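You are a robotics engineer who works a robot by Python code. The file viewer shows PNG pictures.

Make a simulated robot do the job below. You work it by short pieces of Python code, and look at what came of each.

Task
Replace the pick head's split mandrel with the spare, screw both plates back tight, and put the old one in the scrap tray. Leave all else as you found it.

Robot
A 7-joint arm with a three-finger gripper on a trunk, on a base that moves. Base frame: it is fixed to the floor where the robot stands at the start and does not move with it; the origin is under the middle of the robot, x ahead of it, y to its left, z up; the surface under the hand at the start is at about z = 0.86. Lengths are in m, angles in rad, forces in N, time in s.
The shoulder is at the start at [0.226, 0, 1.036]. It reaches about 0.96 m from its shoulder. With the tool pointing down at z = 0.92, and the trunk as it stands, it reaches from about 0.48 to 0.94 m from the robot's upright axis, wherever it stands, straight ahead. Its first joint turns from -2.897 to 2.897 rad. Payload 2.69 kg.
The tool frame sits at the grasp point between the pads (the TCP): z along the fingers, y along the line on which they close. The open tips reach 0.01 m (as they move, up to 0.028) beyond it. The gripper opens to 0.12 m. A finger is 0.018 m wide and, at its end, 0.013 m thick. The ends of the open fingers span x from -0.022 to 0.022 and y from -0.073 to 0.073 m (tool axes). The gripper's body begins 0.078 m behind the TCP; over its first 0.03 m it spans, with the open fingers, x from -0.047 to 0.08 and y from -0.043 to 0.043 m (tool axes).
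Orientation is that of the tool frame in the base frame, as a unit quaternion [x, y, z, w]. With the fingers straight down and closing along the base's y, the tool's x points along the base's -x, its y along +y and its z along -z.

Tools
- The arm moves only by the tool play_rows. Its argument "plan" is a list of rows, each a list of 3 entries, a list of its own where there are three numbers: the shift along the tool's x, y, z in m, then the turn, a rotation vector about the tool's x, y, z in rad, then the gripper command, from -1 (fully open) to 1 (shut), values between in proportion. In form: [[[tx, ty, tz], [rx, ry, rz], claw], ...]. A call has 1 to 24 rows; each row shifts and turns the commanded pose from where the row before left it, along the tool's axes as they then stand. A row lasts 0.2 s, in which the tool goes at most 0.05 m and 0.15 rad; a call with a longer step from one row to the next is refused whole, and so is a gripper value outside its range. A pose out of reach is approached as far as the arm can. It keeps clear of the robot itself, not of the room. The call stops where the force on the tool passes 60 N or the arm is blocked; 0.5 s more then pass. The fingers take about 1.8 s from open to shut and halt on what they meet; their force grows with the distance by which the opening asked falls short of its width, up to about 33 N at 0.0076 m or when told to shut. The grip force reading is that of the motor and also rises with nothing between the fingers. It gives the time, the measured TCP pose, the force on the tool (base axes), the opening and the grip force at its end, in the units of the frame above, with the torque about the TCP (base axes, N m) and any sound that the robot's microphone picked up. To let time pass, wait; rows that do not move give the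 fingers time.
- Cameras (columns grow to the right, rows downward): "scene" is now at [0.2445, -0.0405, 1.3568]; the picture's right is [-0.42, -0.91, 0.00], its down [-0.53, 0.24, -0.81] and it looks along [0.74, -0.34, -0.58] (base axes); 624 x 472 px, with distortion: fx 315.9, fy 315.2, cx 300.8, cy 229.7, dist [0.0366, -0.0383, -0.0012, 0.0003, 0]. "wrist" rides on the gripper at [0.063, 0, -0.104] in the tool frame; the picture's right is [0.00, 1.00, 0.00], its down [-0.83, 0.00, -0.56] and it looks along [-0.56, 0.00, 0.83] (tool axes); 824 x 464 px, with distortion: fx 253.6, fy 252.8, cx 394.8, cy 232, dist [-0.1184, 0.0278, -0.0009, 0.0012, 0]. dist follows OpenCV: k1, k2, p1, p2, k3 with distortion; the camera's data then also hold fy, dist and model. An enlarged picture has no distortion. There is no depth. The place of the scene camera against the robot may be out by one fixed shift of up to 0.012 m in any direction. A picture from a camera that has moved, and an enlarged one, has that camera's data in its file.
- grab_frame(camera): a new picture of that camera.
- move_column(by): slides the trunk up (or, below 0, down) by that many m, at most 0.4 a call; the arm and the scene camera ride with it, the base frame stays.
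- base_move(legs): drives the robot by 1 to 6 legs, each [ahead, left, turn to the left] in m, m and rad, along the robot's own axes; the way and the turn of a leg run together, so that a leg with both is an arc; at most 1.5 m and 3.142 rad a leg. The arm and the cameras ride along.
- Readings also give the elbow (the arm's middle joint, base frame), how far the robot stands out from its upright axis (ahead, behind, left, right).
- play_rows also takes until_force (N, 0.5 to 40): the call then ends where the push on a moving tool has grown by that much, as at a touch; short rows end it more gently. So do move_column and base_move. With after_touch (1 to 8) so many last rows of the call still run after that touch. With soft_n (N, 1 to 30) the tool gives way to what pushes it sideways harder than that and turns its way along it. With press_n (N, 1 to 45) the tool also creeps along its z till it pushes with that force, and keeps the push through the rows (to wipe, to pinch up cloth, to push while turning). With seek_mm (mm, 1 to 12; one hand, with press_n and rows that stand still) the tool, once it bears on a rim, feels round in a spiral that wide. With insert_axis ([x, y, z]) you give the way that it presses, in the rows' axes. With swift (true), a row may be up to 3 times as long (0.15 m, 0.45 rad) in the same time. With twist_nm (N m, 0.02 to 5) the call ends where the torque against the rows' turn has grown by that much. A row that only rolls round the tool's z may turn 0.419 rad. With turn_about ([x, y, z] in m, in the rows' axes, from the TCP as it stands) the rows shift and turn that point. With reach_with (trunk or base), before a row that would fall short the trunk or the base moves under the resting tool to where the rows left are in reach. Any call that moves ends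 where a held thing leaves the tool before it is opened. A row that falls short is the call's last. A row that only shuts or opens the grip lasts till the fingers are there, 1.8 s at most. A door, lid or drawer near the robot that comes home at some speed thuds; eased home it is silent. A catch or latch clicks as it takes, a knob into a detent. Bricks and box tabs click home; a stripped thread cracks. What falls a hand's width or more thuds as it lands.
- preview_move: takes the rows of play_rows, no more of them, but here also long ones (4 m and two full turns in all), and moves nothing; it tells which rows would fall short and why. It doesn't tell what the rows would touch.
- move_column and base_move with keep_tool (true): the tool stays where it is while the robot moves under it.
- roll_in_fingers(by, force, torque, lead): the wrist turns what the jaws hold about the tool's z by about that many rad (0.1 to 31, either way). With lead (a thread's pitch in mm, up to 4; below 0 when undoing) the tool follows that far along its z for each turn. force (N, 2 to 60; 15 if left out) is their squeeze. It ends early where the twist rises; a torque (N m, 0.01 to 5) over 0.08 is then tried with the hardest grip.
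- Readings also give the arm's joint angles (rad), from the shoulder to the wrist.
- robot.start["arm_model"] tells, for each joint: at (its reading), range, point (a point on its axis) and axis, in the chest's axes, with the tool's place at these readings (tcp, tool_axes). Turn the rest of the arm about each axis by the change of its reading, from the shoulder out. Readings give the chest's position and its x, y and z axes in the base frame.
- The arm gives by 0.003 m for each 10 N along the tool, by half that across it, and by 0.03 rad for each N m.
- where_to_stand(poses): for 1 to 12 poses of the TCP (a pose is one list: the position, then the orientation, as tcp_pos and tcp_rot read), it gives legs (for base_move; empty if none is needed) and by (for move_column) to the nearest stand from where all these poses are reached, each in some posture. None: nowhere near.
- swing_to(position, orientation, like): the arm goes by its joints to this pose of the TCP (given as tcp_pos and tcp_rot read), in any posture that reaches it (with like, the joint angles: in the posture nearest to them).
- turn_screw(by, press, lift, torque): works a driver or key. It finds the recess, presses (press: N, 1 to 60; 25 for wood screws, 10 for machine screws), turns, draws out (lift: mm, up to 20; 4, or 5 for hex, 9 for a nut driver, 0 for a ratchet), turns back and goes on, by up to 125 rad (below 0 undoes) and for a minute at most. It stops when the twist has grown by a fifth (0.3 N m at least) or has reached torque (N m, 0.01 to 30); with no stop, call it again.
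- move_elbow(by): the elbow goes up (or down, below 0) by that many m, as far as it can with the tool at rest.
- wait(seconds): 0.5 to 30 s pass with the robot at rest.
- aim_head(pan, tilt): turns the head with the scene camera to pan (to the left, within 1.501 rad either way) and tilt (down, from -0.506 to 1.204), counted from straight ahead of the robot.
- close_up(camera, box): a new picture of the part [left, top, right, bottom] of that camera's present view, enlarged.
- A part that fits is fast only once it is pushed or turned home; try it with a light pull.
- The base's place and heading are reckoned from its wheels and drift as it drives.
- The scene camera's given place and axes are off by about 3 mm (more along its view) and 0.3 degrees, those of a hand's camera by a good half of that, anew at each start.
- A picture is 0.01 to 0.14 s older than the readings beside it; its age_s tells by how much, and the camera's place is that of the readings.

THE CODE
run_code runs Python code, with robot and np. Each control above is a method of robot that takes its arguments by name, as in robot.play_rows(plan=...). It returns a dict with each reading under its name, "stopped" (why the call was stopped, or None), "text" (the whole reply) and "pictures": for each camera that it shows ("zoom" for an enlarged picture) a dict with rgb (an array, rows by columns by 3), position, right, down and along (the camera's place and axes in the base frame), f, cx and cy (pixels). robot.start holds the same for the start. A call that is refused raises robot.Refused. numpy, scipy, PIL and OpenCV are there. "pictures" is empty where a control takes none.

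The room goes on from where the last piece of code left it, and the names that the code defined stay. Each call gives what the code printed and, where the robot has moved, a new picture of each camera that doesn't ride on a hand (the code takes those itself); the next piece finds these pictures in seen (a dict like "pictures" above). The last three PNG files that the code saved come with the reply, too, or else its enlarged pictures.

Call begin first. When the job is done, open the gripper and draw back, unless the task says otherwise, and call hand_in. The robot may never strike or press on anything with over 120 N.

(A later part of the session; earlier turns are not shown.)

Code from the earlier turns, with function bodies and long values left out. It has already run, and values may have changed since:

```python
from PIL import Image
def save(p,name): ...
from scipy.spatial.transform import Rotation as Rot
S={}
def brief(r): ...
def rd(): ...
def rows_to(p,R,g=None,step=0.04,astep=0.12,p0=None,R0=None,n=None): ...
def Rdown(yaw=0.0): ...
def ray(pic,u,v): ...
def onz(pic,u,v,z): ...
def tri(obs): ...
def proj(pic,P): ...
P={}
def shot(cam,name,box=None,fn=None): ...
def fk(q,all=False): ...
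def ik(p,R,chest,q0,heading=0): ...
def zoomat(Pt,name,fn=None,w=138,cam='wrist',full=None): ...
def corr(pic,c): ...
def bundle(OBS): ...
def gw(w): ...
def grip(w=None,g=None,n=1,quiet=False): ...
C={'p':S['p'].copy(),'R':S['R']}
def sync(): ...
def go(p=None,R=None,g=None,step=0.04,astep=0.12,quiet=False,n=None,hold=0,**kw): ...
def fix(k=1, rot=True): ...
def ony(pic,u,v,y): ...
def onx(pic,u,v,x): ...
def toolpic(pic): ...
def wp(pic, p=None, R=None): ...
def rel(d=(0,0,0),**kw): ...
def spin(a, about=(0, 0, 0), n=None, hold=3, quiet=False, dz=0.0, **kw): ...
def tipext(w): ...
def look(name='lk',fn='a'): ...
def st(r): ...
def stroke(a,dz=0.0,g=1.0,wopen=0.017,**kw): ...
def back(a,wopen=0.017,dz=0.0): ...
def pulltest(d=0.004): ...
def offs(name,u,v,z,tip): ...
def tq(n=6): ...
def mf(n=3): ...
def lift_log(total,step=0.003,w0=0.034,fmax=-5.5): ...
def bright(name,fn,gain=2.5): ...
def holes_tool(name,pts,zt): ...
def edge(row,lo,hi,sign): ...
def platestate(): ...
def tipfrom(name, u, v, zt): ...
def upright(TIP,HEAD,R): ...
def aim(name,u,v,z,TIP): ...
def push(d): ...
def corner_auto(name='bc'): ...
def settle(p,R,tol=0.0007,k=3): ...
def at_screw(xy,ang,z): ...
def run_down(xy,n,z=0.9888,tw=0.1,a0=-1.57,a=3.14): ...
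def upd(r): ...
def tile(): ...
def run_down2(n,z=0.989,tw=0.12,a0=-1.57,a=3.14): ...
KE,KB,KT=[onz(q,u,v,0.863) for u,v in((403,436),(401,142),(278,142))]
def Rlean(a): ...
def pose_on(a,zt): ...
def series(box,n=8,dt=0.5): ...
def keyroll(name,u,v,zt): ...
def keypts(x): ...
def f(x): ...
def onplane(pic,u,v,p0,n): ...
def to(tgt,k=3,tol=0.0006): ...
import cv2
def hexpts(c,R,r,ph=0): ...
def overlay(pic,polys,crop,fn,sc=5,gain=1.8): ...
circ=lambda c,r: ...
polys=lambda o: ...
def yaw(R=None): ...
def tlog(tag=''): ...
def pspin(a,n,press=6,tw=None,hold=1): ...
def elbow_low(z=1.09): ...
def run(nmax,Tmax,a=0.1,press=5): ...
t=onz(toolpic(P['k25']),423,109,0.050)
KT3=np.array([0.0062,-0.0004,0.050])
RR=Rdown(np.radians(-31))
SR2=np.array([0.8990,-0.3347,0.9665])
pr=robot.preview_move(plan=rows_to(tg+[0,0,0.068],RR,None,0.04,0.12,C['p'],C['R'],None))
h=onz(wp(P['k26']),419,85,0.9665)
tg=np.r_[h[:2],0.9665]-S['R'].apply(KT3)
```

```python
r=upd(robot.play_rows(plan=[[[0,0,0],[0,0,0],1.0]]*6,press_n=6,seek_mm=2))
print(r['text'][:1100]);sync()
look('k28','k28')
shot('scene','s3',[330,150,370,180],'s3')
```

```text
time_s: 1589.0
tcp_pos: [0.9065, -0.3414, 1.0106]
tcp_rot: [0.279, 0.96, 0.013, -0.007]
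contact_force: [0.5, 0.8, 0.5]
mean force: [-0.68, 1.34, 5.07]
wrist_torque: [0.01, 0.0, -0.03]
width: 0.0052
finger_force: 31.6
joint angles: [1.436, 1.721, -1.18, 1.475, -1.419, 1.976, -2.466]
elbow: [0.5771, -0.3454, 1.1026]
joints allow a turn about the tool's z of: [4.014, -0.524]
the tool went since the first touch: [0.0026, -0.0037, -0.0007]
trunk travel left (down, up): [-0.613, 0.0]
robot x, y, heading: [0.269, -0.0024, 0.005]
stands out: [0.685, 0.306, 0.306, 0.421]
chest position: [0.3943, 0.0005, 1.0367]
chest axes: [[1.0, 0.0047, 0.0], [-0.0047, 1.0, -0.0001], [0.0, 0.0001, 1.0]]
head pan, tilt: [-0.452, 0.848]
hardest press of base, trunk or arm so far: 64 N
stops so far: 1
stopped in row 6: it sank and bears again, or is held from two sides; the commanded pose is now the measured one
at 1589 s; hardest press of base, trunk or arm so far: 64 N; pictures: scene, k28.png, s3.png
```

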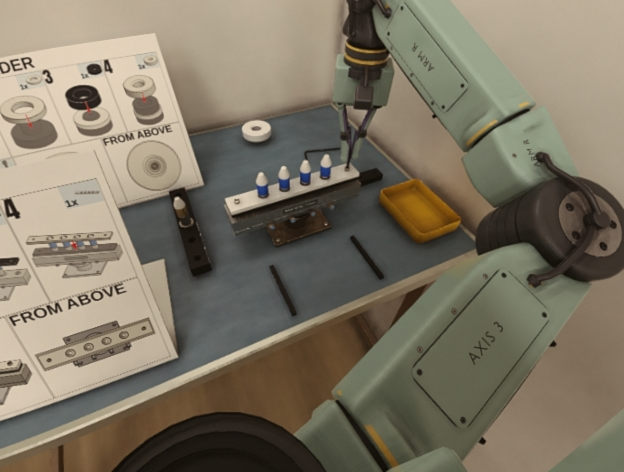

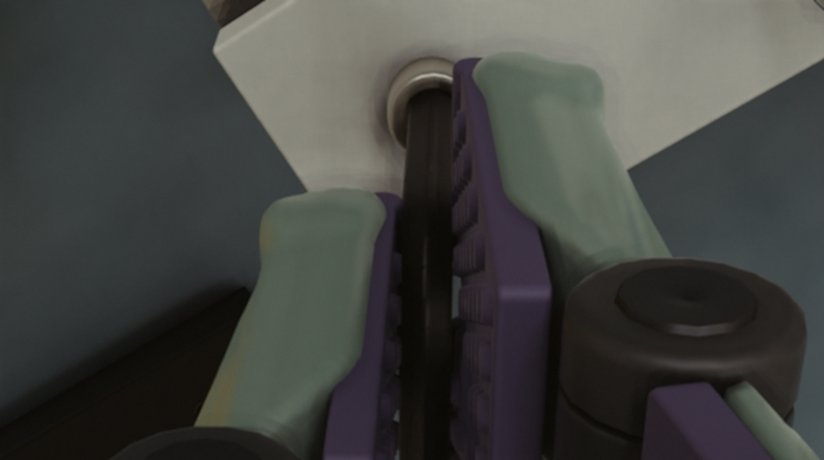

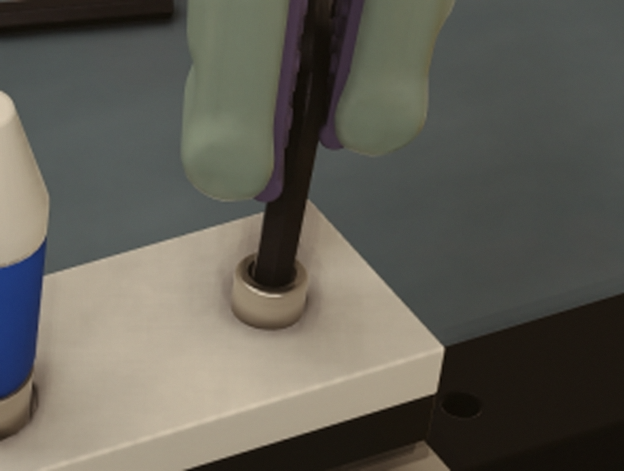

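```python
SR3=np.array([0.8982,-0.3350,0.9665])
print('socket in tool',S['R'].inv().apply(SR3-S['p']),'z axis',S['R'].apply([0,0,1]))
Rv=Rdown(np.radians(yaw()))
tg=SR3-Rv.apply(KT3);tg[2]=S['p'][2]-0.0005
print(tg,S['p'])
go(tg,R=Rv,n=5,hold=2);tlog()
print('socket in tool',S['R'].inv().apply(SR3-S['p']),'z axis',S['R'].apply([0,0,1]))
look('k28','k28')
shot('scene','s3',[330,150,370,180],'s3')
```

```text
socket in tool [0.0095 0.     0.0443] z axis [-0.0062  0.0289 -0.9996]
[ 0.9036 -0.338   1.0101] [ 0.9065 -0.3414  1.0106]
t 1590.6 p [0.9049, -0.339, 1.0119] q [0.281, 0.96, -0.003, 0.004] F [6.0, -2.2, 0.6] T [-0.12, -0.26, 0.01] w 0.0052 ff 31.8 stop None
 yaw -32.6 cmd -32.4 tip [ 0.8999 -0.3363  0.9618] F [ 5.8 -2.5  0.5] Ttip [-0.006  0.04  -0.007] w 0.0052 ff 32.1 []
socket in tool [ 0.0083 -0.0002  0.0453] z axis [ 0.0066 -0.0061 -1.    ]
at 1592 s; hardest press of base, trunk or arm so far: 64 N; pictures: scene, k28.png, s3.png
```

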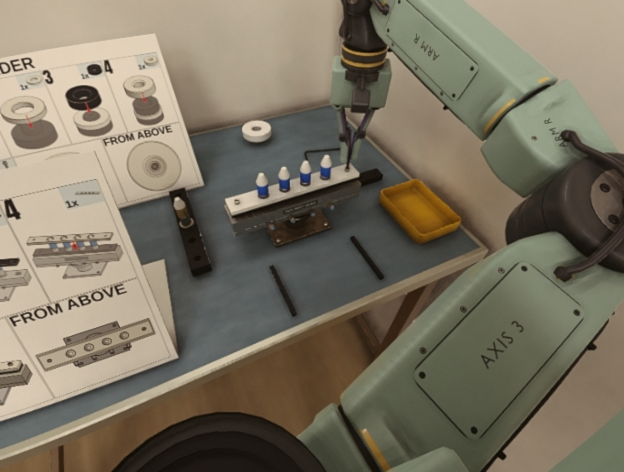

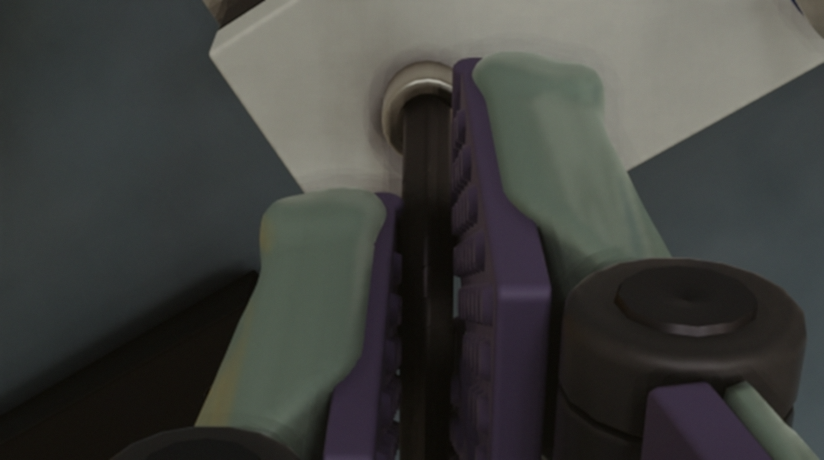

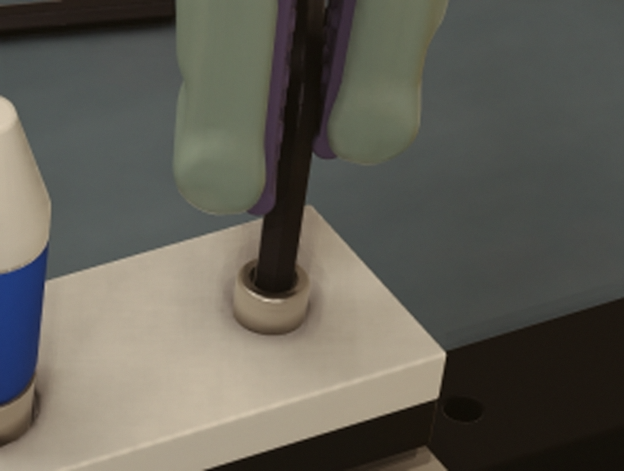

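```python
xt=S['R'].apply([1,0,0]);xt[2]=0
rel(xt*0.0015,n=2,hold=1,quiet=True);F,T=tlog()
print('socket in tool',S['R'].inv().apply(SR3-S['p']))
for i in range(3):
    d=np.array([F[0],F[1],0])*0.00022
    if np.linalg.norm(F[:2])<1.5: break
    rel(d,n=1,hold=1,quiet=True);F,T=tlog()
print('socket in tool',S['R'].inv().apply(SR3-S['p']),'z axis',S['R'].apply([0,0,1]))
print(S['r']['joint angles'],S['r']['elbow'],S['r'].get("joints allow a turn about the tool's z of"))
look('k28','k28')
```

```text
yaw -32.6 cmd -32.4 tip [ 0.899  -0.3362  0.9623] F [ 6.4 -3.   1.1] Ttip [-0.011 -0.005 -0.002] w 0.0052 ff 32.4 []
socket in tool [0.0074 0.0002 0.0458]
 yaw -32.6 cmd -32.4 tip [ 0.8991 -0.336   0.9623] F [ 5.3 -2.8  2.6] Ttip [-0.002 -0.016 -0.003] w 0.0052 ff 31.6 []
 yaw -32.5 cmd -32.4 tip [ 0.899  -0.3361  0.9623] F [ 1.9 -0.3 -0.1] Ttip [0.004 0.034 0.027] w 0.0052 ff 31.0 []
 yaw -32.5 cmd -32.4 tip [ 0.8989 -0.3361  0.9623] F [ 1.  -0.4  0.5] Ttip [-0.013 -0.011  0.004] w 0.0052 ff 31.4 []
socket in tool [0.0074 0.0002 0.0458] z axis [-0.005  -0.0027 -1.    ]
[1.484, 1.841, -1.306, 1.506, -1.309, 1.847, -2.475] [0.5625, -0.3399, 1.1445] [1.571, -0.524]
at 1598 s; hardest press of base, trunk or arm so far: 64 N; pictures: scene, k28.png
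```

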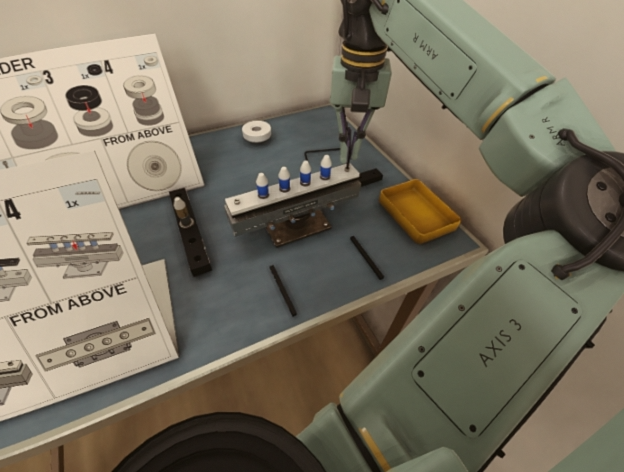

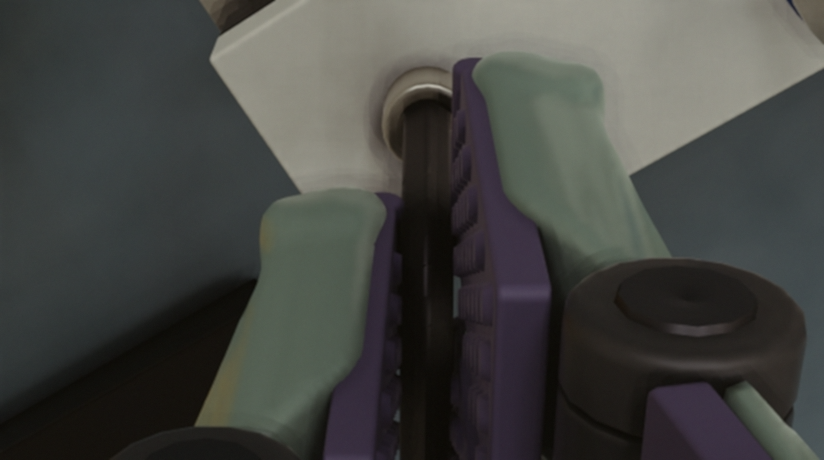

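```python
KT3=np.array([0.0074,0.0,0.049])
elbow_low(1.07)
r,F,T=pspin(0.0001,1,press=5,hold=3)
print(S['r']['joint angles'],S['r'].get("joints allow a turn about the tool's z of"))
run(10,0.7)
look('k29','k29')
shot('scene','s2',[315,125,415,200],'s2')
```

```text
elbow [0.5774, -0.3462, 1.0931] q [1.431, 1.691, -1.14, 1.51, -1.47, 2.005, -2.443] p [ 0.9044 -0.3388  1.0126]
yaw -32.5 tip [ 0.8984 -0.3349  0.9633] F [ 2.  -0.6  4.2] Ttip [0.003 0.103 0.004] w 0.0052 ff 31.6 stop None []
[1.431, 1.691, -1.14, 1.511, -1.471, 2.004, -2.443] [5.411, -0.524]
yaw -37.8 tip [ 0.8983 -0.335   0.9632] F [ 2.7 -1.9  3.8] Ttip [-0.072 -0.079  0.18 ] w 0.0052 ff 31.8 stop None []
yaw -43.4 tip [ 0.8993 -0.3356  0.9627] F [ 1.8 -1.5  4.1] Ttip [-0.007 -0.093  0.151] w 0.0052 ff 32.1 stop None []
yaw -49.0 tip [ 0.899  -0.3358  0.9626] F [ 2.  -1.1  6.9] Ttip [-0.141 -0.106  0.245] w 0.0052 ff 31.4 stop None []
yaw -54.9 tip [ 0.8987 -0.3354  0.9625] F [ 1.  -0.4  4.8] Ttip [-0.177 -0.112  0.244] w 0.0052 ff 32.2 stop None []
yaw -60.3 tip [ 0.8974 -0.3348  0.9628] F [ 1.1 -1.1  3.7] Ttip [-0.049 -0.149  0.193] w 0.0052 ff 31.7 stop None []
yaw -66.2 tip [ 0.898  -0.3362  0.9617] F [ 2.4 -1.3  4.5] Ttip [-0.124 -0.004  0.261] w 0.0052 ff 31.6 stop None []
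yaw -71.9 tip [ 0.8979 -0.3362  0.9617] F [ 0.3 -0.1  6. ] Ttip [-0.174 -0.079  0.262] w 0.0052 ff 31.6 stop None []
yaw -77.7 tip [ 0.8993 -0.3356  0.9632] F [ 1.3 -0.8  3.9] Ttip [-0.197 -0.022  0.288] w 0.0052 ff 31.6 stop None []
yaw -83.2 tip [ 0.8965 -0.3355  0.9625] F [ 0.6 -0.9  5. ] Ttip [-0.091  0.015  0.263] w 0.0052 ff 31.7 stop None []
yaw -88.9 tip [ 0.8981 -0.335   0.9626] F [ 0.8 -1.3  3.7] Ttip [-0.162  0.059  0.326] w 0.0052 ff 31.3 stop None []
[ 0.0029 -0.0085 -1.    ] [1.464, 1.724, -1.176, 1.527, -1.433, 1.967, -1.468] [0.569, -0.3499, 1.1028] [4.014, -1.571]
at 1608 s; hardest press of base, trunk or arm so far: 64 N; pictures: scene, k29.png, s2.png
```

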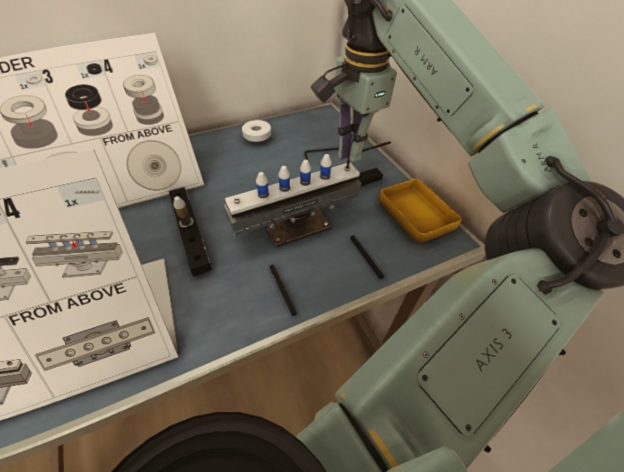

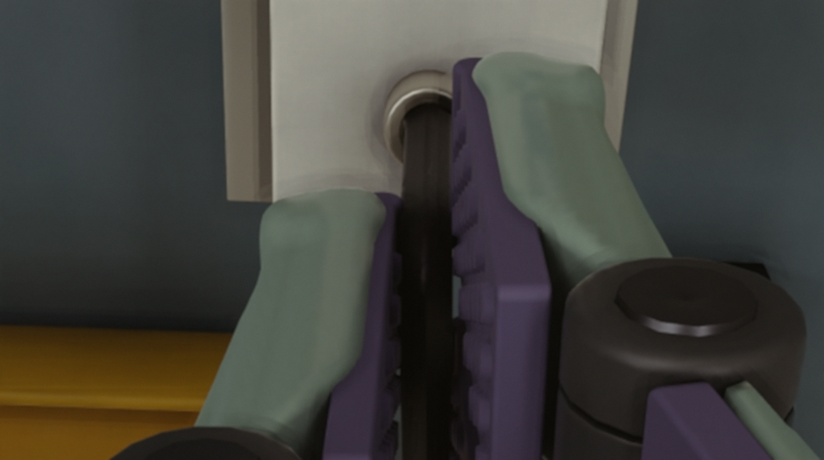

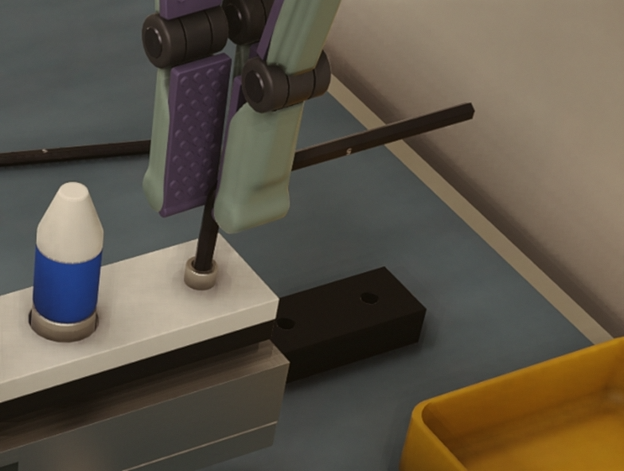

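```python
run(16,0.7)
look('k29','k29')
shot('scene','s2',[315,125,415,200],'s2')
```

```text
yaw -94.5 tip [ 0.8983 -0.3343  0.9635] F [ 1.8 -2.1  7.1] Ttip [-0.206  0.081  0.333] w 0.0052 ff 31.1 stop None []
yaw -100.0 tip [ 0.8978 -0.3346  0.9631] F [ 0.9 -1.   3.1] Ttip [-0.142  0.108  0.348] w 0.0052 ff 31.6 stop None []
yaw -105.8 tip [ 0.8989 -0.3352  0.9624] F [ 1.  -0.9  7.6] Ttip [-0.168  0.064  0.349] w 0.0052 ff 31.5 stop None []
yaw -111.4 tip [ 0.8991 -0.3356  0.9629] F [ 0.1 -0.5  4.1] Ttip [-0.172  0.096  0.372] w 0.0052 ff 31.4 stop None []
yaw -117.5 tip [ 0.8985 -0.3343  0.9627] F [ 1.4 -0.3  3.4] Ttip [-0.196  0.151  0.29 ] w 0.0052 ff 31.9 stop None []
yaw -123.0 tip [ 0.8985 -0.3343  0.9626] F [-0.1  0.7  4.2] Ttip [-0.219  0.122  0.357] w 0.0056 ff 31.5 stop None []
yaw -128.8 tip [ 0.8984 -0.3345  0.9622] F [ 1.7 -1.1  6.5] Ttip [-0.162  0.233  0.454] w 0.0056 ff 31.7 stop None []
yaw -134.4 tip [ 0.8983 -0.3344  0.9622] F [ 0.8 -0.8  6.9] Ttip [-0.146  0.203  0.418] w 0.0056 ff 31.7 stop None []
yaw -140.1 tip [ 0.8994 -0.3347  0.9632] F [ 1.3 -0.1  3.7] Ttip [-0.142  0.154  0.426] w 0.0056 ff 31.5 stop None []
yaw -145.6 tip [ 0.8993 -0.3346  0.9632] F [ 1.6 -1.   4.3] Ttip [-0.138  0.243  0.462] w 0.0056 ff 31.6 stop None []
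yaw -151.5 tip [ 0.8985 -0.3351  0.9627] F [ 0.4 -0.5  5.6] Ttip [-0.024  0.165  0.384] w 0.0056 ff 31.7 stop None []
yaw -157.3 tip [ 0.8988 -0.334   0.9634] F [ 2.9 -2.2  6.2] Ttip [0.003 0.304 0.522] w 0.0056 ff 31.3 stop None []
yaw -162.6 tip [ 0.8988 -0.3353  0.963 ] F [ 1.  -3.1  6.9] Ttip [0.168 0.227 0.763] w 0.0056 ff 31.9 stop None []
[-0.0033 -0.0046 -1.    ] [1.504, 1.787, -1.237, 1.555, -1.351, 1.904, -0.176] [0.5556, -0.3458, 1.1222] [2.269, -2.793]
at 1619 s; hardest press of base, trunk or arm so far: 64 N; pictures: scene, k29.png, s2.png
```

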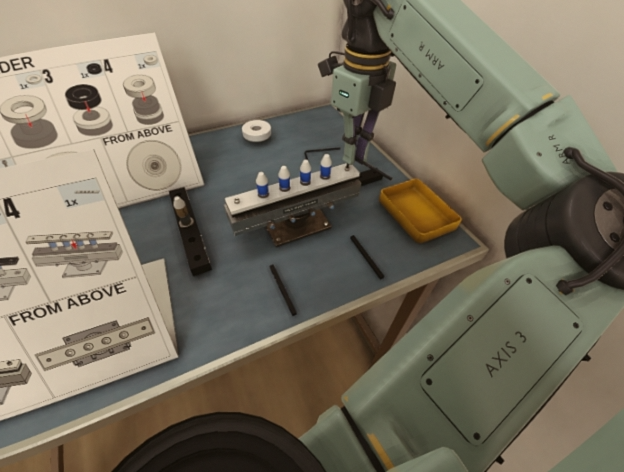

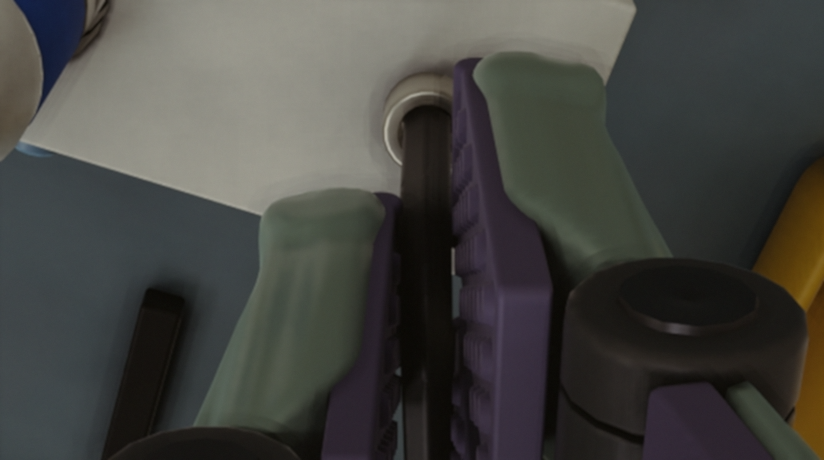

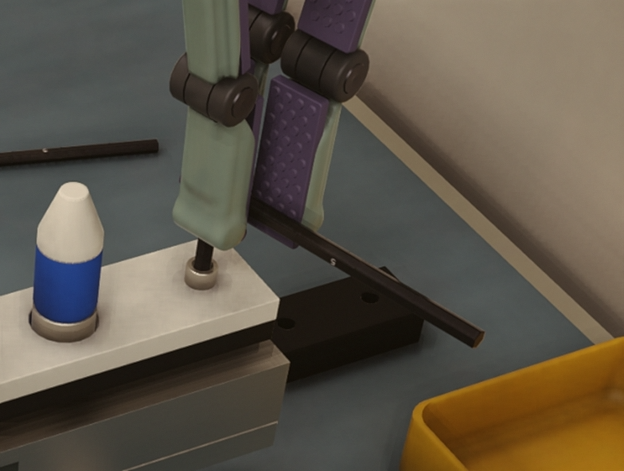

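```python
F,T=tlog('now')
for i in range(5):
    if T[2]>0.88 or S['r']['width']>0.0066: break
    r=spin(0.01,about=KT3,n=1,hold=2,quiet=True,dz=0.0003)
    F,T=tlog(str(r.get('stopped'))[:30])
print(S['r']['text'])
```

```text
now yaw -162.8 cmd -162.6 tip [ 0.8988 -0.3354  0.963 ] F [ 2.1 -2.   6.7] Ttip [0.081 0.309 0.711] w 0.0056 ff 31.7 []
None yaw -163.0 cmd -163.2 tip [ 0.8988 -0.3355  0.963 ] F [ 4.4 -3.5  6.4] Ttip [0.076 0.448 0.862] w 0.0061 ff 32.3 []
None yaw -163.3 cmd -163.8 tip [ 0.8989 -0.3355  0.963 ] F [ 2.7 -2.4  6.8] Ttip [0.077 0.445 0.875] w 0.0061 ff 32.2 []
None yaw -163.6 cmd -164.4 tip [ 0.8988 -0.3355  0.963 ] F [ 5.  -4.6  9.1] Ttip [0.124 0.51  0.997] w 0.0061 ff 32.2 []
time_s: 1625.1
tcp_pos: [0.8921, -0.3373, 1.0121]
tcp_rot: [0.99, 0.143, -0.004, 0.002]
contact_force: [4.8, -5.1, 8.3]
mean force: [4.86, -4.42, 8.29]
wrist_torque: [-0.09, 0.22, 0.93]
width: 0.0061
finger_force: 32.2
joint angles: [1.525, 1.862, -1.314, 1.552, -1.278, 1.831, -0.182]
elbow: [0.5461, -0.3391, 1.154]
joints allow a turn about the tool's z of: [1.222, -2.793]
trunk travel left (down, up): [-0.613, 0.0]
robot x, y, heading: [0.2692, -0.0024, 0.005]
stands out: [0.709, 0.306, 0.306, 0.417]
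chest position: [0.3952, -0.0003, 1.035]
chest axes: [[1.0, 0.0049, 0.0002], [-0.0049, 1.0, 0.0], [-0.0002, 0.0, 1.0]]
head pan, tilt: [-0.452, 0.848]
hardest press of base, trunk or arm so far: 64 N
stops so far: 1
at 1625 s; hardest press of base, trunk or arm so far: 64 N; pictures: scene
```

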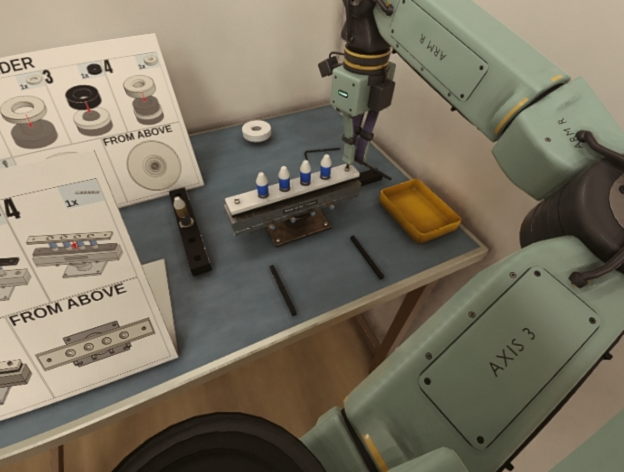

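```python
for i in range(10):
    a=-0.018 if T[2]>0.2 else -0.011
    r=spin(a,about=KT3,n=1,hold=1,quiet=True,dz=-0.0002)
    F,T=tlog()
    if T[2]<0.03: break
for i in range(4):
    d=np.array([F[0],F[1],0])*0.00015+[0,0,0.002]
    rel(d,n=1,hold=1,quiet=True);F,T=tlog()
    if F[2]<-6: break
```

```text
yaw -163.0 cmd -163.3 tip [ 0.8988 -0.3355  0.9629] F [ 5.  -3.6  7.2] Ttip [0.116 0.406 0.81 ] w 0.0061 ff 32.2 []
 yaw -162.4 cmd -162.3 tip [ 0.8988 -0.3353  0.963 ] F [ 2.1 -0.6  6.7] Ttip [-0.015  0.266  0.549] w 0.0058 ff 31.8 []
 yaw -161.9 cmd -161.3 tip [ 0.8988 -0.3353  0.963 ] F [ 1.4 -1.7  6.5] Ttip [0.082 0.174 0.381] w 0.0058 ff 32.0 []
 yaw -161.2 cmd -160.2 tip [ 0.8988 -0.3352  0.963 ] F [ 1.1 -1.4  6.4] Ttip [-0.024  0.102  0.199] w 0.0056 ff 31.9 []
 yaw -160.5 cmd -159.6 tip [ 0.8988 -0.3352  0.9629] F [ 1.8 -1.5  6.2] Ttip [0.038 0.053 0.138] w 0.0056 ff 31.5 []
 yaw -160.0 cmd -159.0 tip [ 0.8988 -0.3353  0.9629] F [ 0.7 -1.   3.9] Ttip [0.036 0.022 0.048] w 0.0056 ff 32.0 []
 yaw -159.5 cmd -158.3 tip [ 0.8988 -0.3352  0.9629] F [ 1.7 -0.7  3.6] Ttip [-0.006  0.015  0.019] w 0.0056 ff 31.5 []
 yaw -159.5 cmd -158.3 tip [ 0.8987 -0.3352  0.9629] F [ 1.4 -0.8  2.8] Ttip [0.018 0.016 0.019] w 0.0056 ff 31.6 []
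 yaw -159.5 cmd -158.3 tip [ 0.8981 -0.3357  0.9639] F [ 0.   0.  -2.6] Ttip [ 0.026 -0.014 -0.013] w 0.0056 ff 32.1 []
 yaw -159.5 cmd -158.3 tip [ 0.8999 -0.3357  0.9671] F [-0.1  0.2 -0.6] Ttip [-0.042 -0.007  0.019] w 0.0056 ff 31.1 []
 yaw -159.5 cmd -158.3 tip [ 0.8996 -0.3355  0.9691] F [-0.1 -0.3  0. ] Ttip [-0.    -0.023  0.005] w 0.0056 ff 31.4 []
at 1641 s; hardest press of base, trunk or arm so far: 64 N; pictures: scene
```

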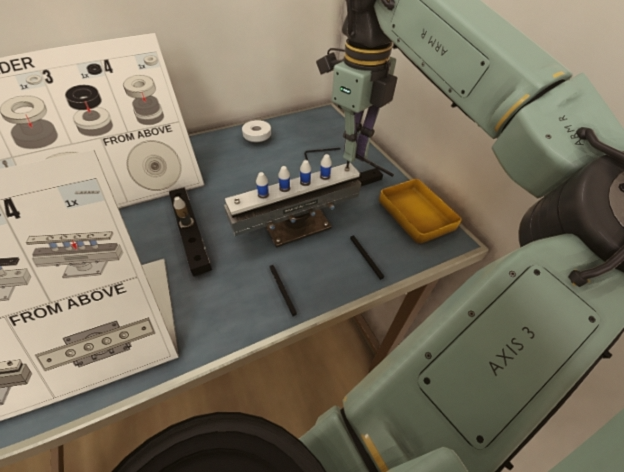

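```python
rel([0,0,0.012],hold=2)
look('k30','k30')
shot('scene','s3',[330,150,370,180],'s3')
shot('scene','s4',[217,178,257,208],'s4')
```

```text
t 1641.9 p [0.893, -0.3367, 1.0306] q [0.984, 0.178, -0.004, 0.002] F [0.2, 0.6, -0.5] T [-0.04, 0.02, 0.03] w 0.0056 ff 31.7 stop None
at 1642 s; hardest press of base, trunk or arm so far: 64 N; pictures: scene, k30.png, s3.png, s4.png
```

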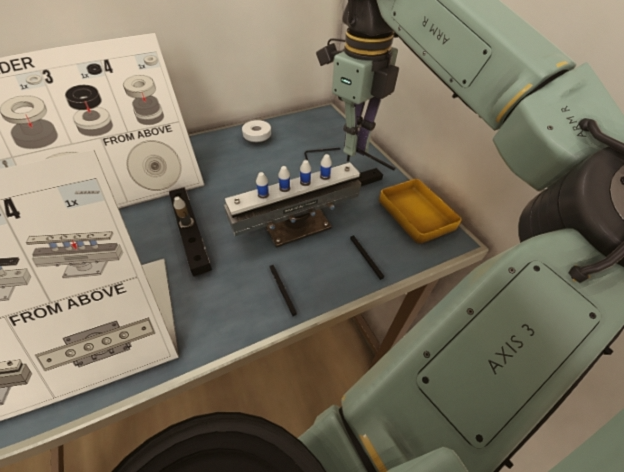

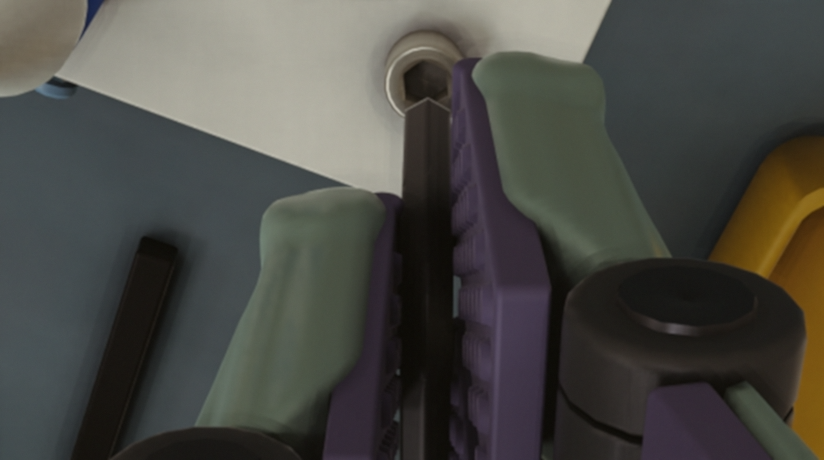

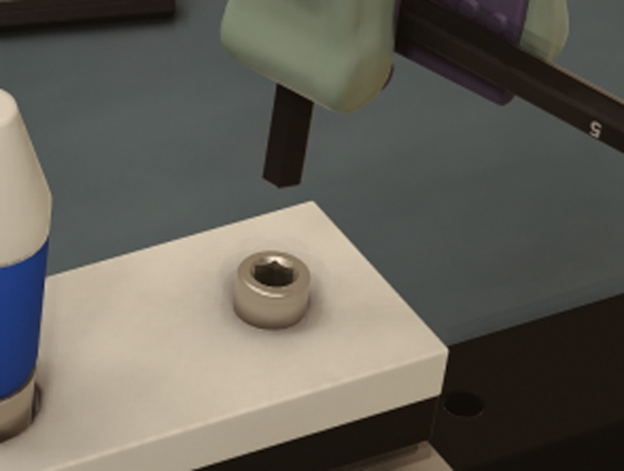

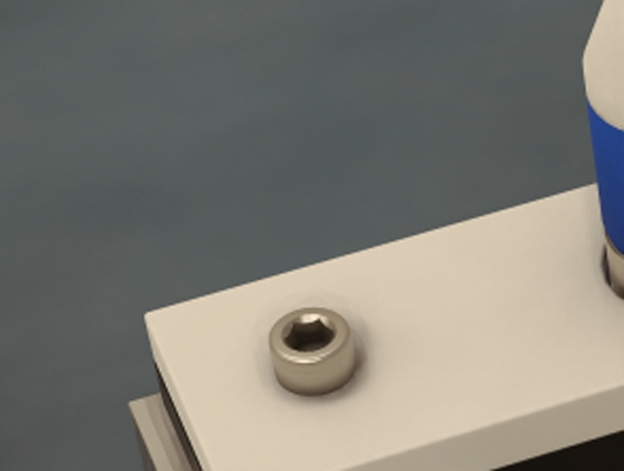

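```python
def topview(pic,c,fn,half=0.007,n=560,gain=1.8,R=None):
    # rectify the plane through c; up = tool +x (or base +x)
    ex=np.array([1.,0,0]) if R is None else R.apply([1,0,0]);ex=ex*[1,1,0];ex/=np.linalg.norm(ex);ey=np.cross(ex,[0,0,1.])
    cs=[c+ex*half-ey*half,c+ex*half+ey*half,c-ex*half+ey*half,c-ex*half-ey*half]
    src=np.float32([proj(pic,p) for p in cs]);dst=np.float32([[0,0],[n,0],[n,n],[0,n]])
    im=cv2.warpPerspective(pic['rgb'],cv2.getPerspectiveTransform(src,dst),(n,n),flags=cv2.INTER_CUBIC)
    im=np.clip(255*(im/255.*gain)**0.8,0,255).astype(np.uint8)
    if fn: Image.fromarray(im).save(fn+'.png')
    return im
pk=wp(P['k30']);c=onz(pk,426,82,0.9665);print(c)
a=topview(pk,c,None,R=S['R'],gain=1.3)
pk2=wp(P['k25'],p=np.array([0.8986,-0.1148,1.0284]),R=Rot.from_quat([0.919,-0.394,0.0,0.002]));c2=onz(pk2,418,88,0.9665)
b=topview(pk2,c2,None,R=Rot.from_quat([0.919,-0.394,0.0,0.002]),gain=1.0)
Image.fromarray(np.hstack([a,b])).save('o1.png')
a=topview(P['s3'],onz(P['s3'],273,273,0.9665),None,gain=1.2)
b=topview(P['s4'],onz(P['s4'],309,334,0.9665),None,gain=1.2)
Image.fromarray(np.hstack([a,b])).save('o2.png')
```

```text
[ 0.8994 -0.3345  0.9665]
at 1642 s; hardest press of base, trunk or arm so far: 64 N; pictures: o1.png, o2.png
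```

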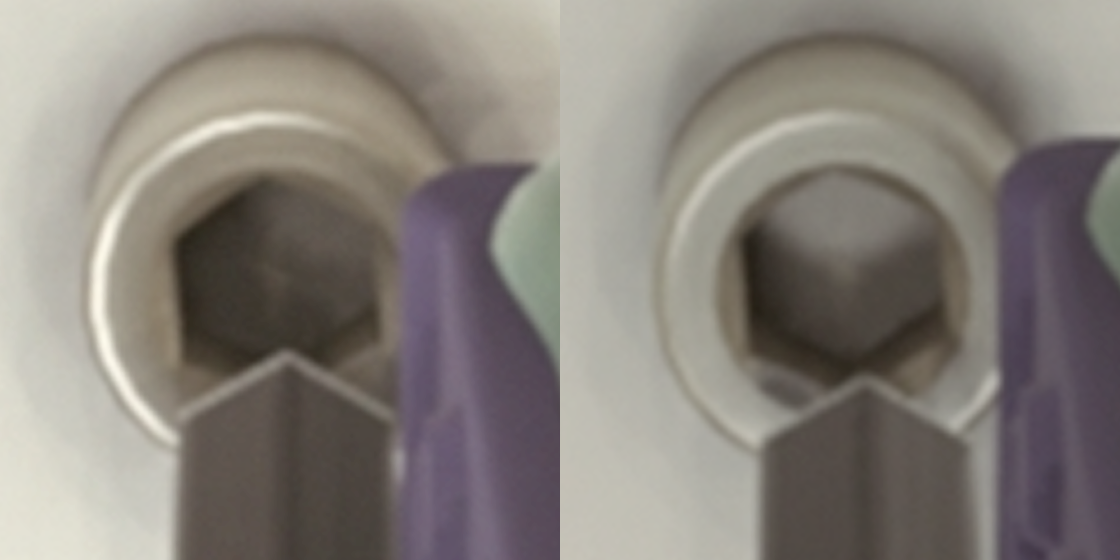

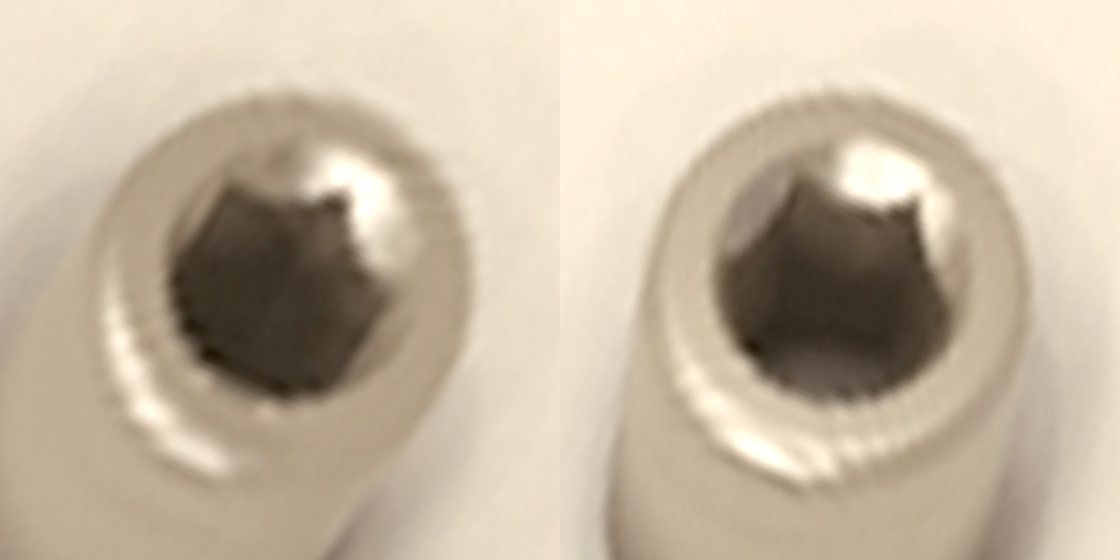

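```python
KT3=np.array([0.0074,0.0,0.050])
KTw=np.array([1.0558,-0.2483,0.8605]);KEw=np.array([1.0245,-0.1564,0.8605])
hd=np.arctan2(*(KEw-KTw)[[1,0]]);print(np.degrees(hd))
u=np.array([np.cos(hd),np.sin(hd),0]);v=np.cross([0,0,1.],u)   # v: side to which the bend is to go down
R0=Rdown(hd-2*np.pi)
def Rlay(pitch,lean): return Rot.from_rotvec(-u*np.radians(lean))*Rot.from_rotvec(v*np.radians(pitch))*R0
RLay=Rlay(17,12)
print('axis up',RLay.apply([0,0,-1]),'u',u,'v',v)
for nm,pt in [('tip',KT3),('free end',[-0.0835,0,0.0185]),('bend',[0.0065,0,0.017]),('dbl corner',[-0.022,0.0155,0.026]),('dbl corner open',[-0.022,0.035,0.028])]:
    print(nm,KTw+RLay.apply(np.array(pt)-KT3))
pLay=KTw-RLay.apply(KT3);print(pLay)
sync()
go([0.895,-0.337,1.085])
go([0.99,-0.27,1.085],R=Rdown(np.radians(-215)))
go([1.03,-0.24,1.03],R=R0)
rows=rows_to(pLay+[0,0,0.03],RLay,None,0.04,0.12,C['p'],C['R'],None);print(robot.preview_move(plan=rows)['text'])
print(S['r']['joint angles'],S['r']['elbow'])
```

```text
108.8082059497934
axis up [-0.2825  0.2127  0.9354] u [-0.3224  0.9466  0.    ] v [-0.9466 -0.3224  0.    ]
tip [ 1.0558 -0.2483  0.8605]
free end [ 1.0241 -0.1575  0.864 ]
bend [ 1.0463 -0.2404  0.8911]
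dbl corner [ 1.0273 -0.2209  0.8713]
dbl corner open [ 1.0098 -0.2275  0.8654]
[ 1.0398 -0.2308  0.9052]
t 1642.8 p [0.896, -0.3389, 1.0843] q [0.984, 0.178, -0.003, 0.001] F [0.7, -0.7, -1.0] T [0.02, 0.02, -0.04] w 0.0056 ff 32.0 stop None
t 1644.9 p [0.9905, -0.2708, 1.084] q [0.953, -0.302, 0.002, 0.0] F [0.3, 0.3, 0.2] T [-0.02, 0.02, -0.01] w 0.0056 ff 31.4 stop None
t 1646.7 p [1.0301, -0.242, 1.0301] q [0.812, -0.584, 0.001, -0.002] F [0.7, -0.5, 0.0] T [-0.05, -0.03, -0.03] w 0.0056 ff 31.8 stop None
every row is in reach
[1.094, 2.033, -1.573, 1.222, -1.129, 1.719, 1.414] [0.6737, -0.27, 1.1951]
at 1647 s; hardest press of base, trunk or arm so far: 64 N; pictures: scene
```

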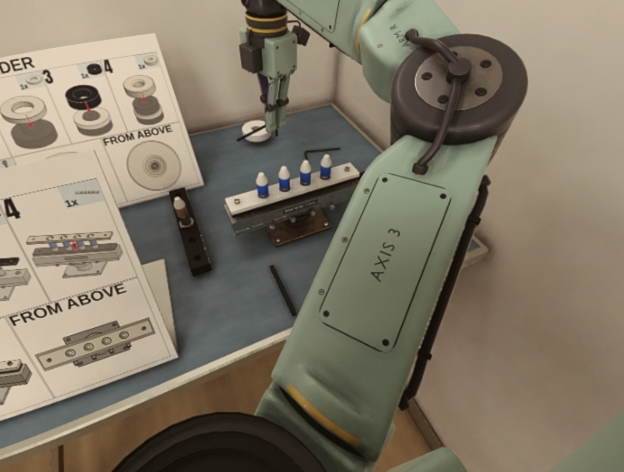

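```python
go(pLay+[0,0,0.085],R=RLay)
go(pLay+[0,0,0.03],step=0.02,hold=2,until_force=8)
print(S['r']['joint angles'],S['r']['elbow'])
shot('wrist','w1',None,'w1')
shot('scene','s2',[215,90,375,210],'s2')
```

```text
t 1648.0 p [1.0384, -0.2312, 0.9911] q [0.788, -0.588, 0.182, -0.001] F [0.5, 1.1, 0.0] T [-0.01, -0.02, 0.0] w 0.0056 ff 31.7 stop None
t 1650.8 p [1.0394, -0.2328, 0.9358] q [0.789, -0.587, 0.18, -0.003] F [0.5, -0.5, -0.8] T [0.03, -0.02, -0.01] w 0.0056 ff 31.4 stop None
[1.258, 1.84, -1.496, 1.716, -1.618, 1.442, 1.772] [0.6353, -0.3201, 1.1345]
at 1651 s; hardest press of base, trunk or arm so far: 64 N; pictures: scene, w1.png, s2.png
```

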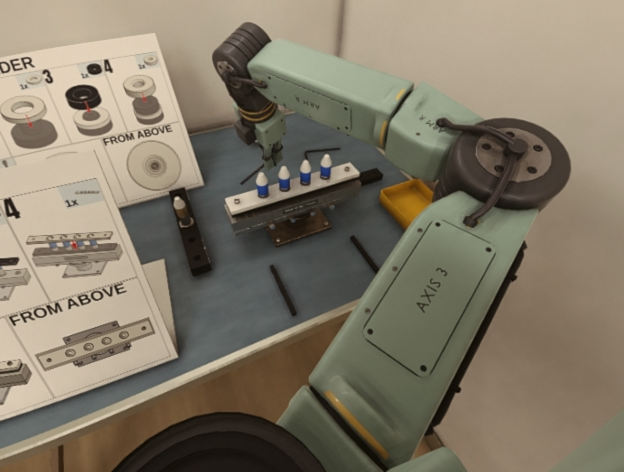

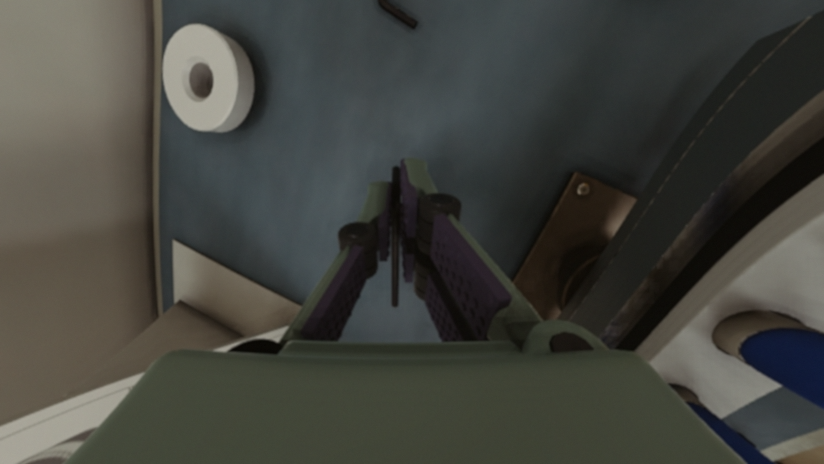

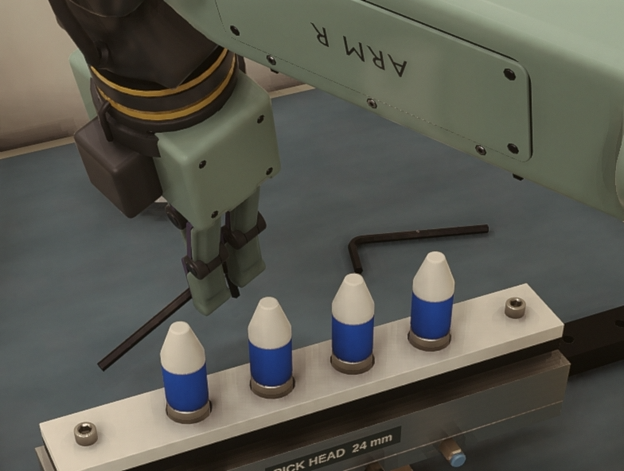

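```python
go(pLay+[0,0,0.008],step=0.01,until_force=3)
r=go(pLay+[0,0,-0.004],step=0.001,until_force=2.5)
print(mf(),S['p'],'tip z',(S['p']+S['R'].apply(KT3))[2])
shot('wrist','w1',[290,130,500,320],'w1')
shot('scene','s2',[225,130,325,205],'s2')
```

```text
t 1652.0 p [1.0397, -0.2311, 0.9137] q [0.789, -0.587, 0.18, -0.003] F [-0.9, 0.3, -0.1] T [0.01, 0.0, 0.02] w 0.0056 ff 31.8 stop None
t 1654.9 p [1.0405, -0.2315, 0.9057] q [0.789, -0.587, 0.18, -0.003] F [0.1, -0.2, 0.5] T [0.02, 0.01, 0.0] w 0.0056 ff 32.0 stop stopped in row 12: the force on the tool changed by as much as was asked; the commanded pose now lies on the row's line, as far along as the tool got
[-0.09  0.    0.65] [ 1.0408 -0.2307  0.9039] tip z 0.8592193982185075
at 1656 s; hardest press of base, trunk or arm so far: 64 N; pictures: scene, w1.png, s2.png
```

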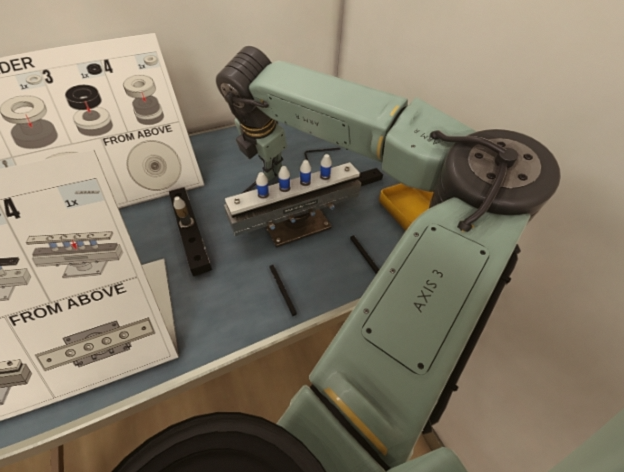

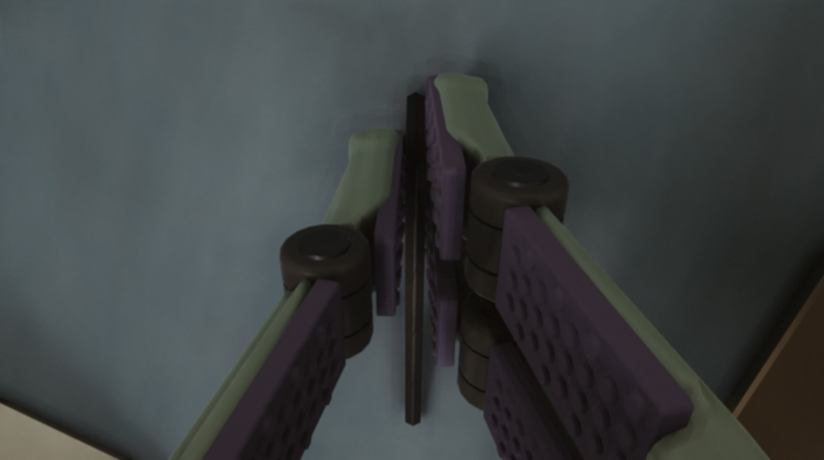

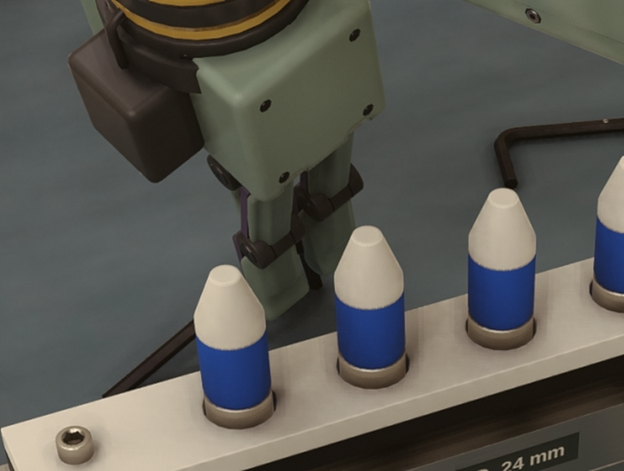

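```python
for w in (0.010,0.016,0.022,0.028):
    grip(w,n=2)
shot('wrist','w1',[290,130,500,320],'w1')
shot('scene','s2',[225,130,325,205],'s2')
```

```text
t 1656.1 p [1.0408, -0.2308, 0.9039] q [0.789, -0.587, 0.18, -0.003] F [-0.7, 0.0, -0.2] T [0.0, 0.0, -0.01] w 0.0102 ff 0.2 stop None
t 1656.9 p [1.0408, -0.2308, 0.9039] q [0.789, -0.587, 0.18, -0.003] F [0.4, -0.2, -0.2] T [-0.02, -0.01, -0.01] w 0.0163 ff 0.2 stop None
t 1657.7 p [1.0408, -0.2308, 0.9039] q [0.789, -0.587, 0.18, -0.003] F [0.8, 0.6, 0.6] T [0.01, -0.02, 0.0] w 0.0221 ff 0.0 stop None
t 1658.5 p [1.0408, -0.2308, 0.9039] q [0.789, -0.587, 0.18, -0.003] F [0.0, 0.3, 0.0] T [-0.02, -0.03, -0.03] w 0.028 ff 0.1 stop None
at 1659 s; hardest press of base, trunk or arm so far: 64 N; pictures: scene, w1.png, s2.png
```

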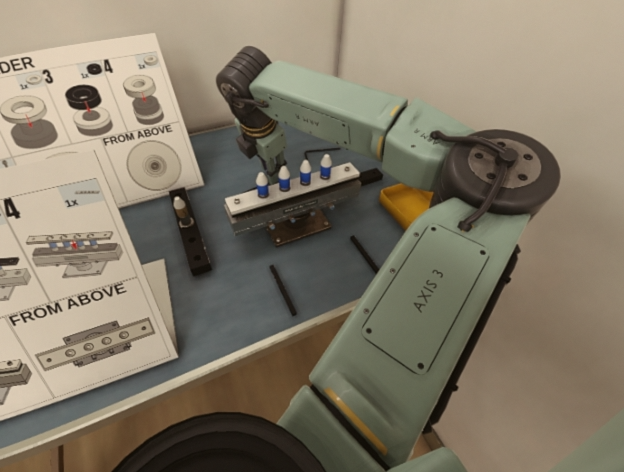

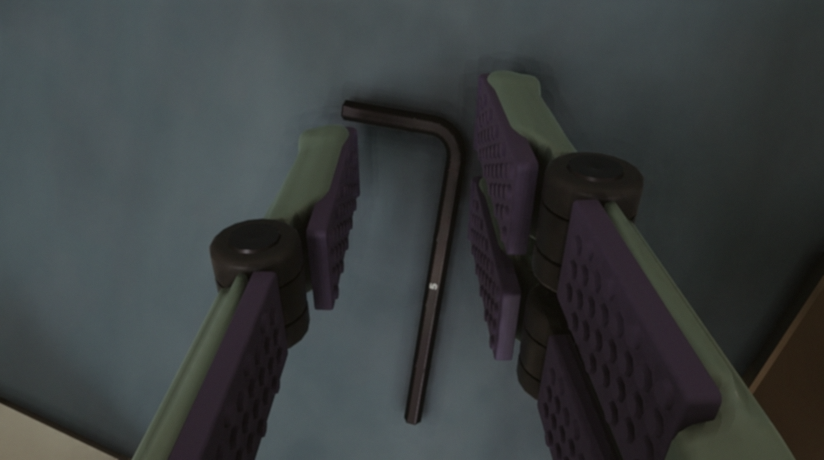

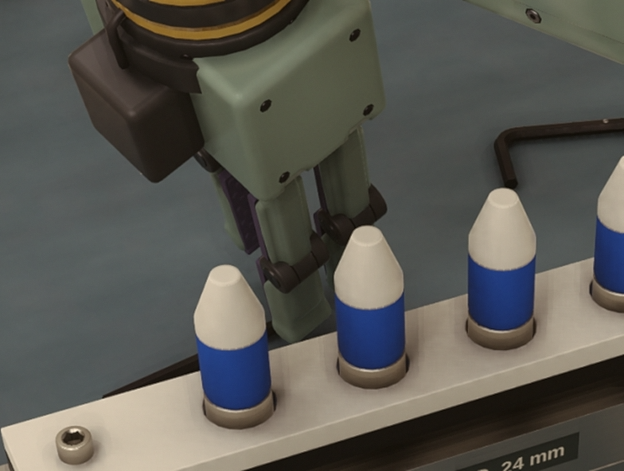

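```python
pk=wp(P['w1'])
e=onz(pk,413,419,0.863);b=onz(pk,457,131,0.863);t=onz(pk,345,110,0.863)
print('end',e,KE,'\nbend',b,KB,'\ntip',t,KT)
print('heading now',np.degrees(np.arctan2(*(e-b)[[1,0]])),'as found',np.degrees(np.arctan2(KE[1]-KB[1],KE[0]-KB[0])))
rel([0,0,0.03],step=0.01)
rel([0,0,0.07])
go([1.03,-0.22,1.06],R=Rdown(np.radians(-270)),hold=2)
shot('wrist','w2',None,'w2')
shot('wrist','w3',[300,90,560,240],'w3')
```

```text
end [ 1.0264 -0.1571  0.863 ] [ 1.0245 -0.1564  0.863 ] 
bend [ 1.0434 -0.2451  0.863 ] [ 1.0228 -0.2474  0.863 ] 
tip [ 1.0742 -0.24    0.863 ] [ 1.0558 -0.2483  0.863 ]
heading now 100.96281248168253 as found 88.93294148130721
t 1659.8 p [1.0396, -0.2326, 0.9334] q [0.789, -0.587, 0.18, -0.003] F [0.5, -1.0, 0.7] T [0.04, 0.0, -0.06] w 0.028 ff 0.0 stop None
t 1660.7 p [1.0414, -0.2326, 1.0039] q [0.789, -0.587, 0.18, -0.003] F [0.3, -0.6, 0.7] T [0.03, -0.03, 0.04] w 0.028 ff 0.0 stop None
t 1662.7 p [1.031, -0.2213, 1.0579] q [0.709, -0.705, 0.003, 0.0] F [-0.3, 0.7, 0.6] T [0.01, -0.03, -0.02] w 0.028 ff 0.0 stop None
at 1663 s; hardest press of base, trunk or arm so far: 64 N; pictures: scene, w2.png, w3.png
```

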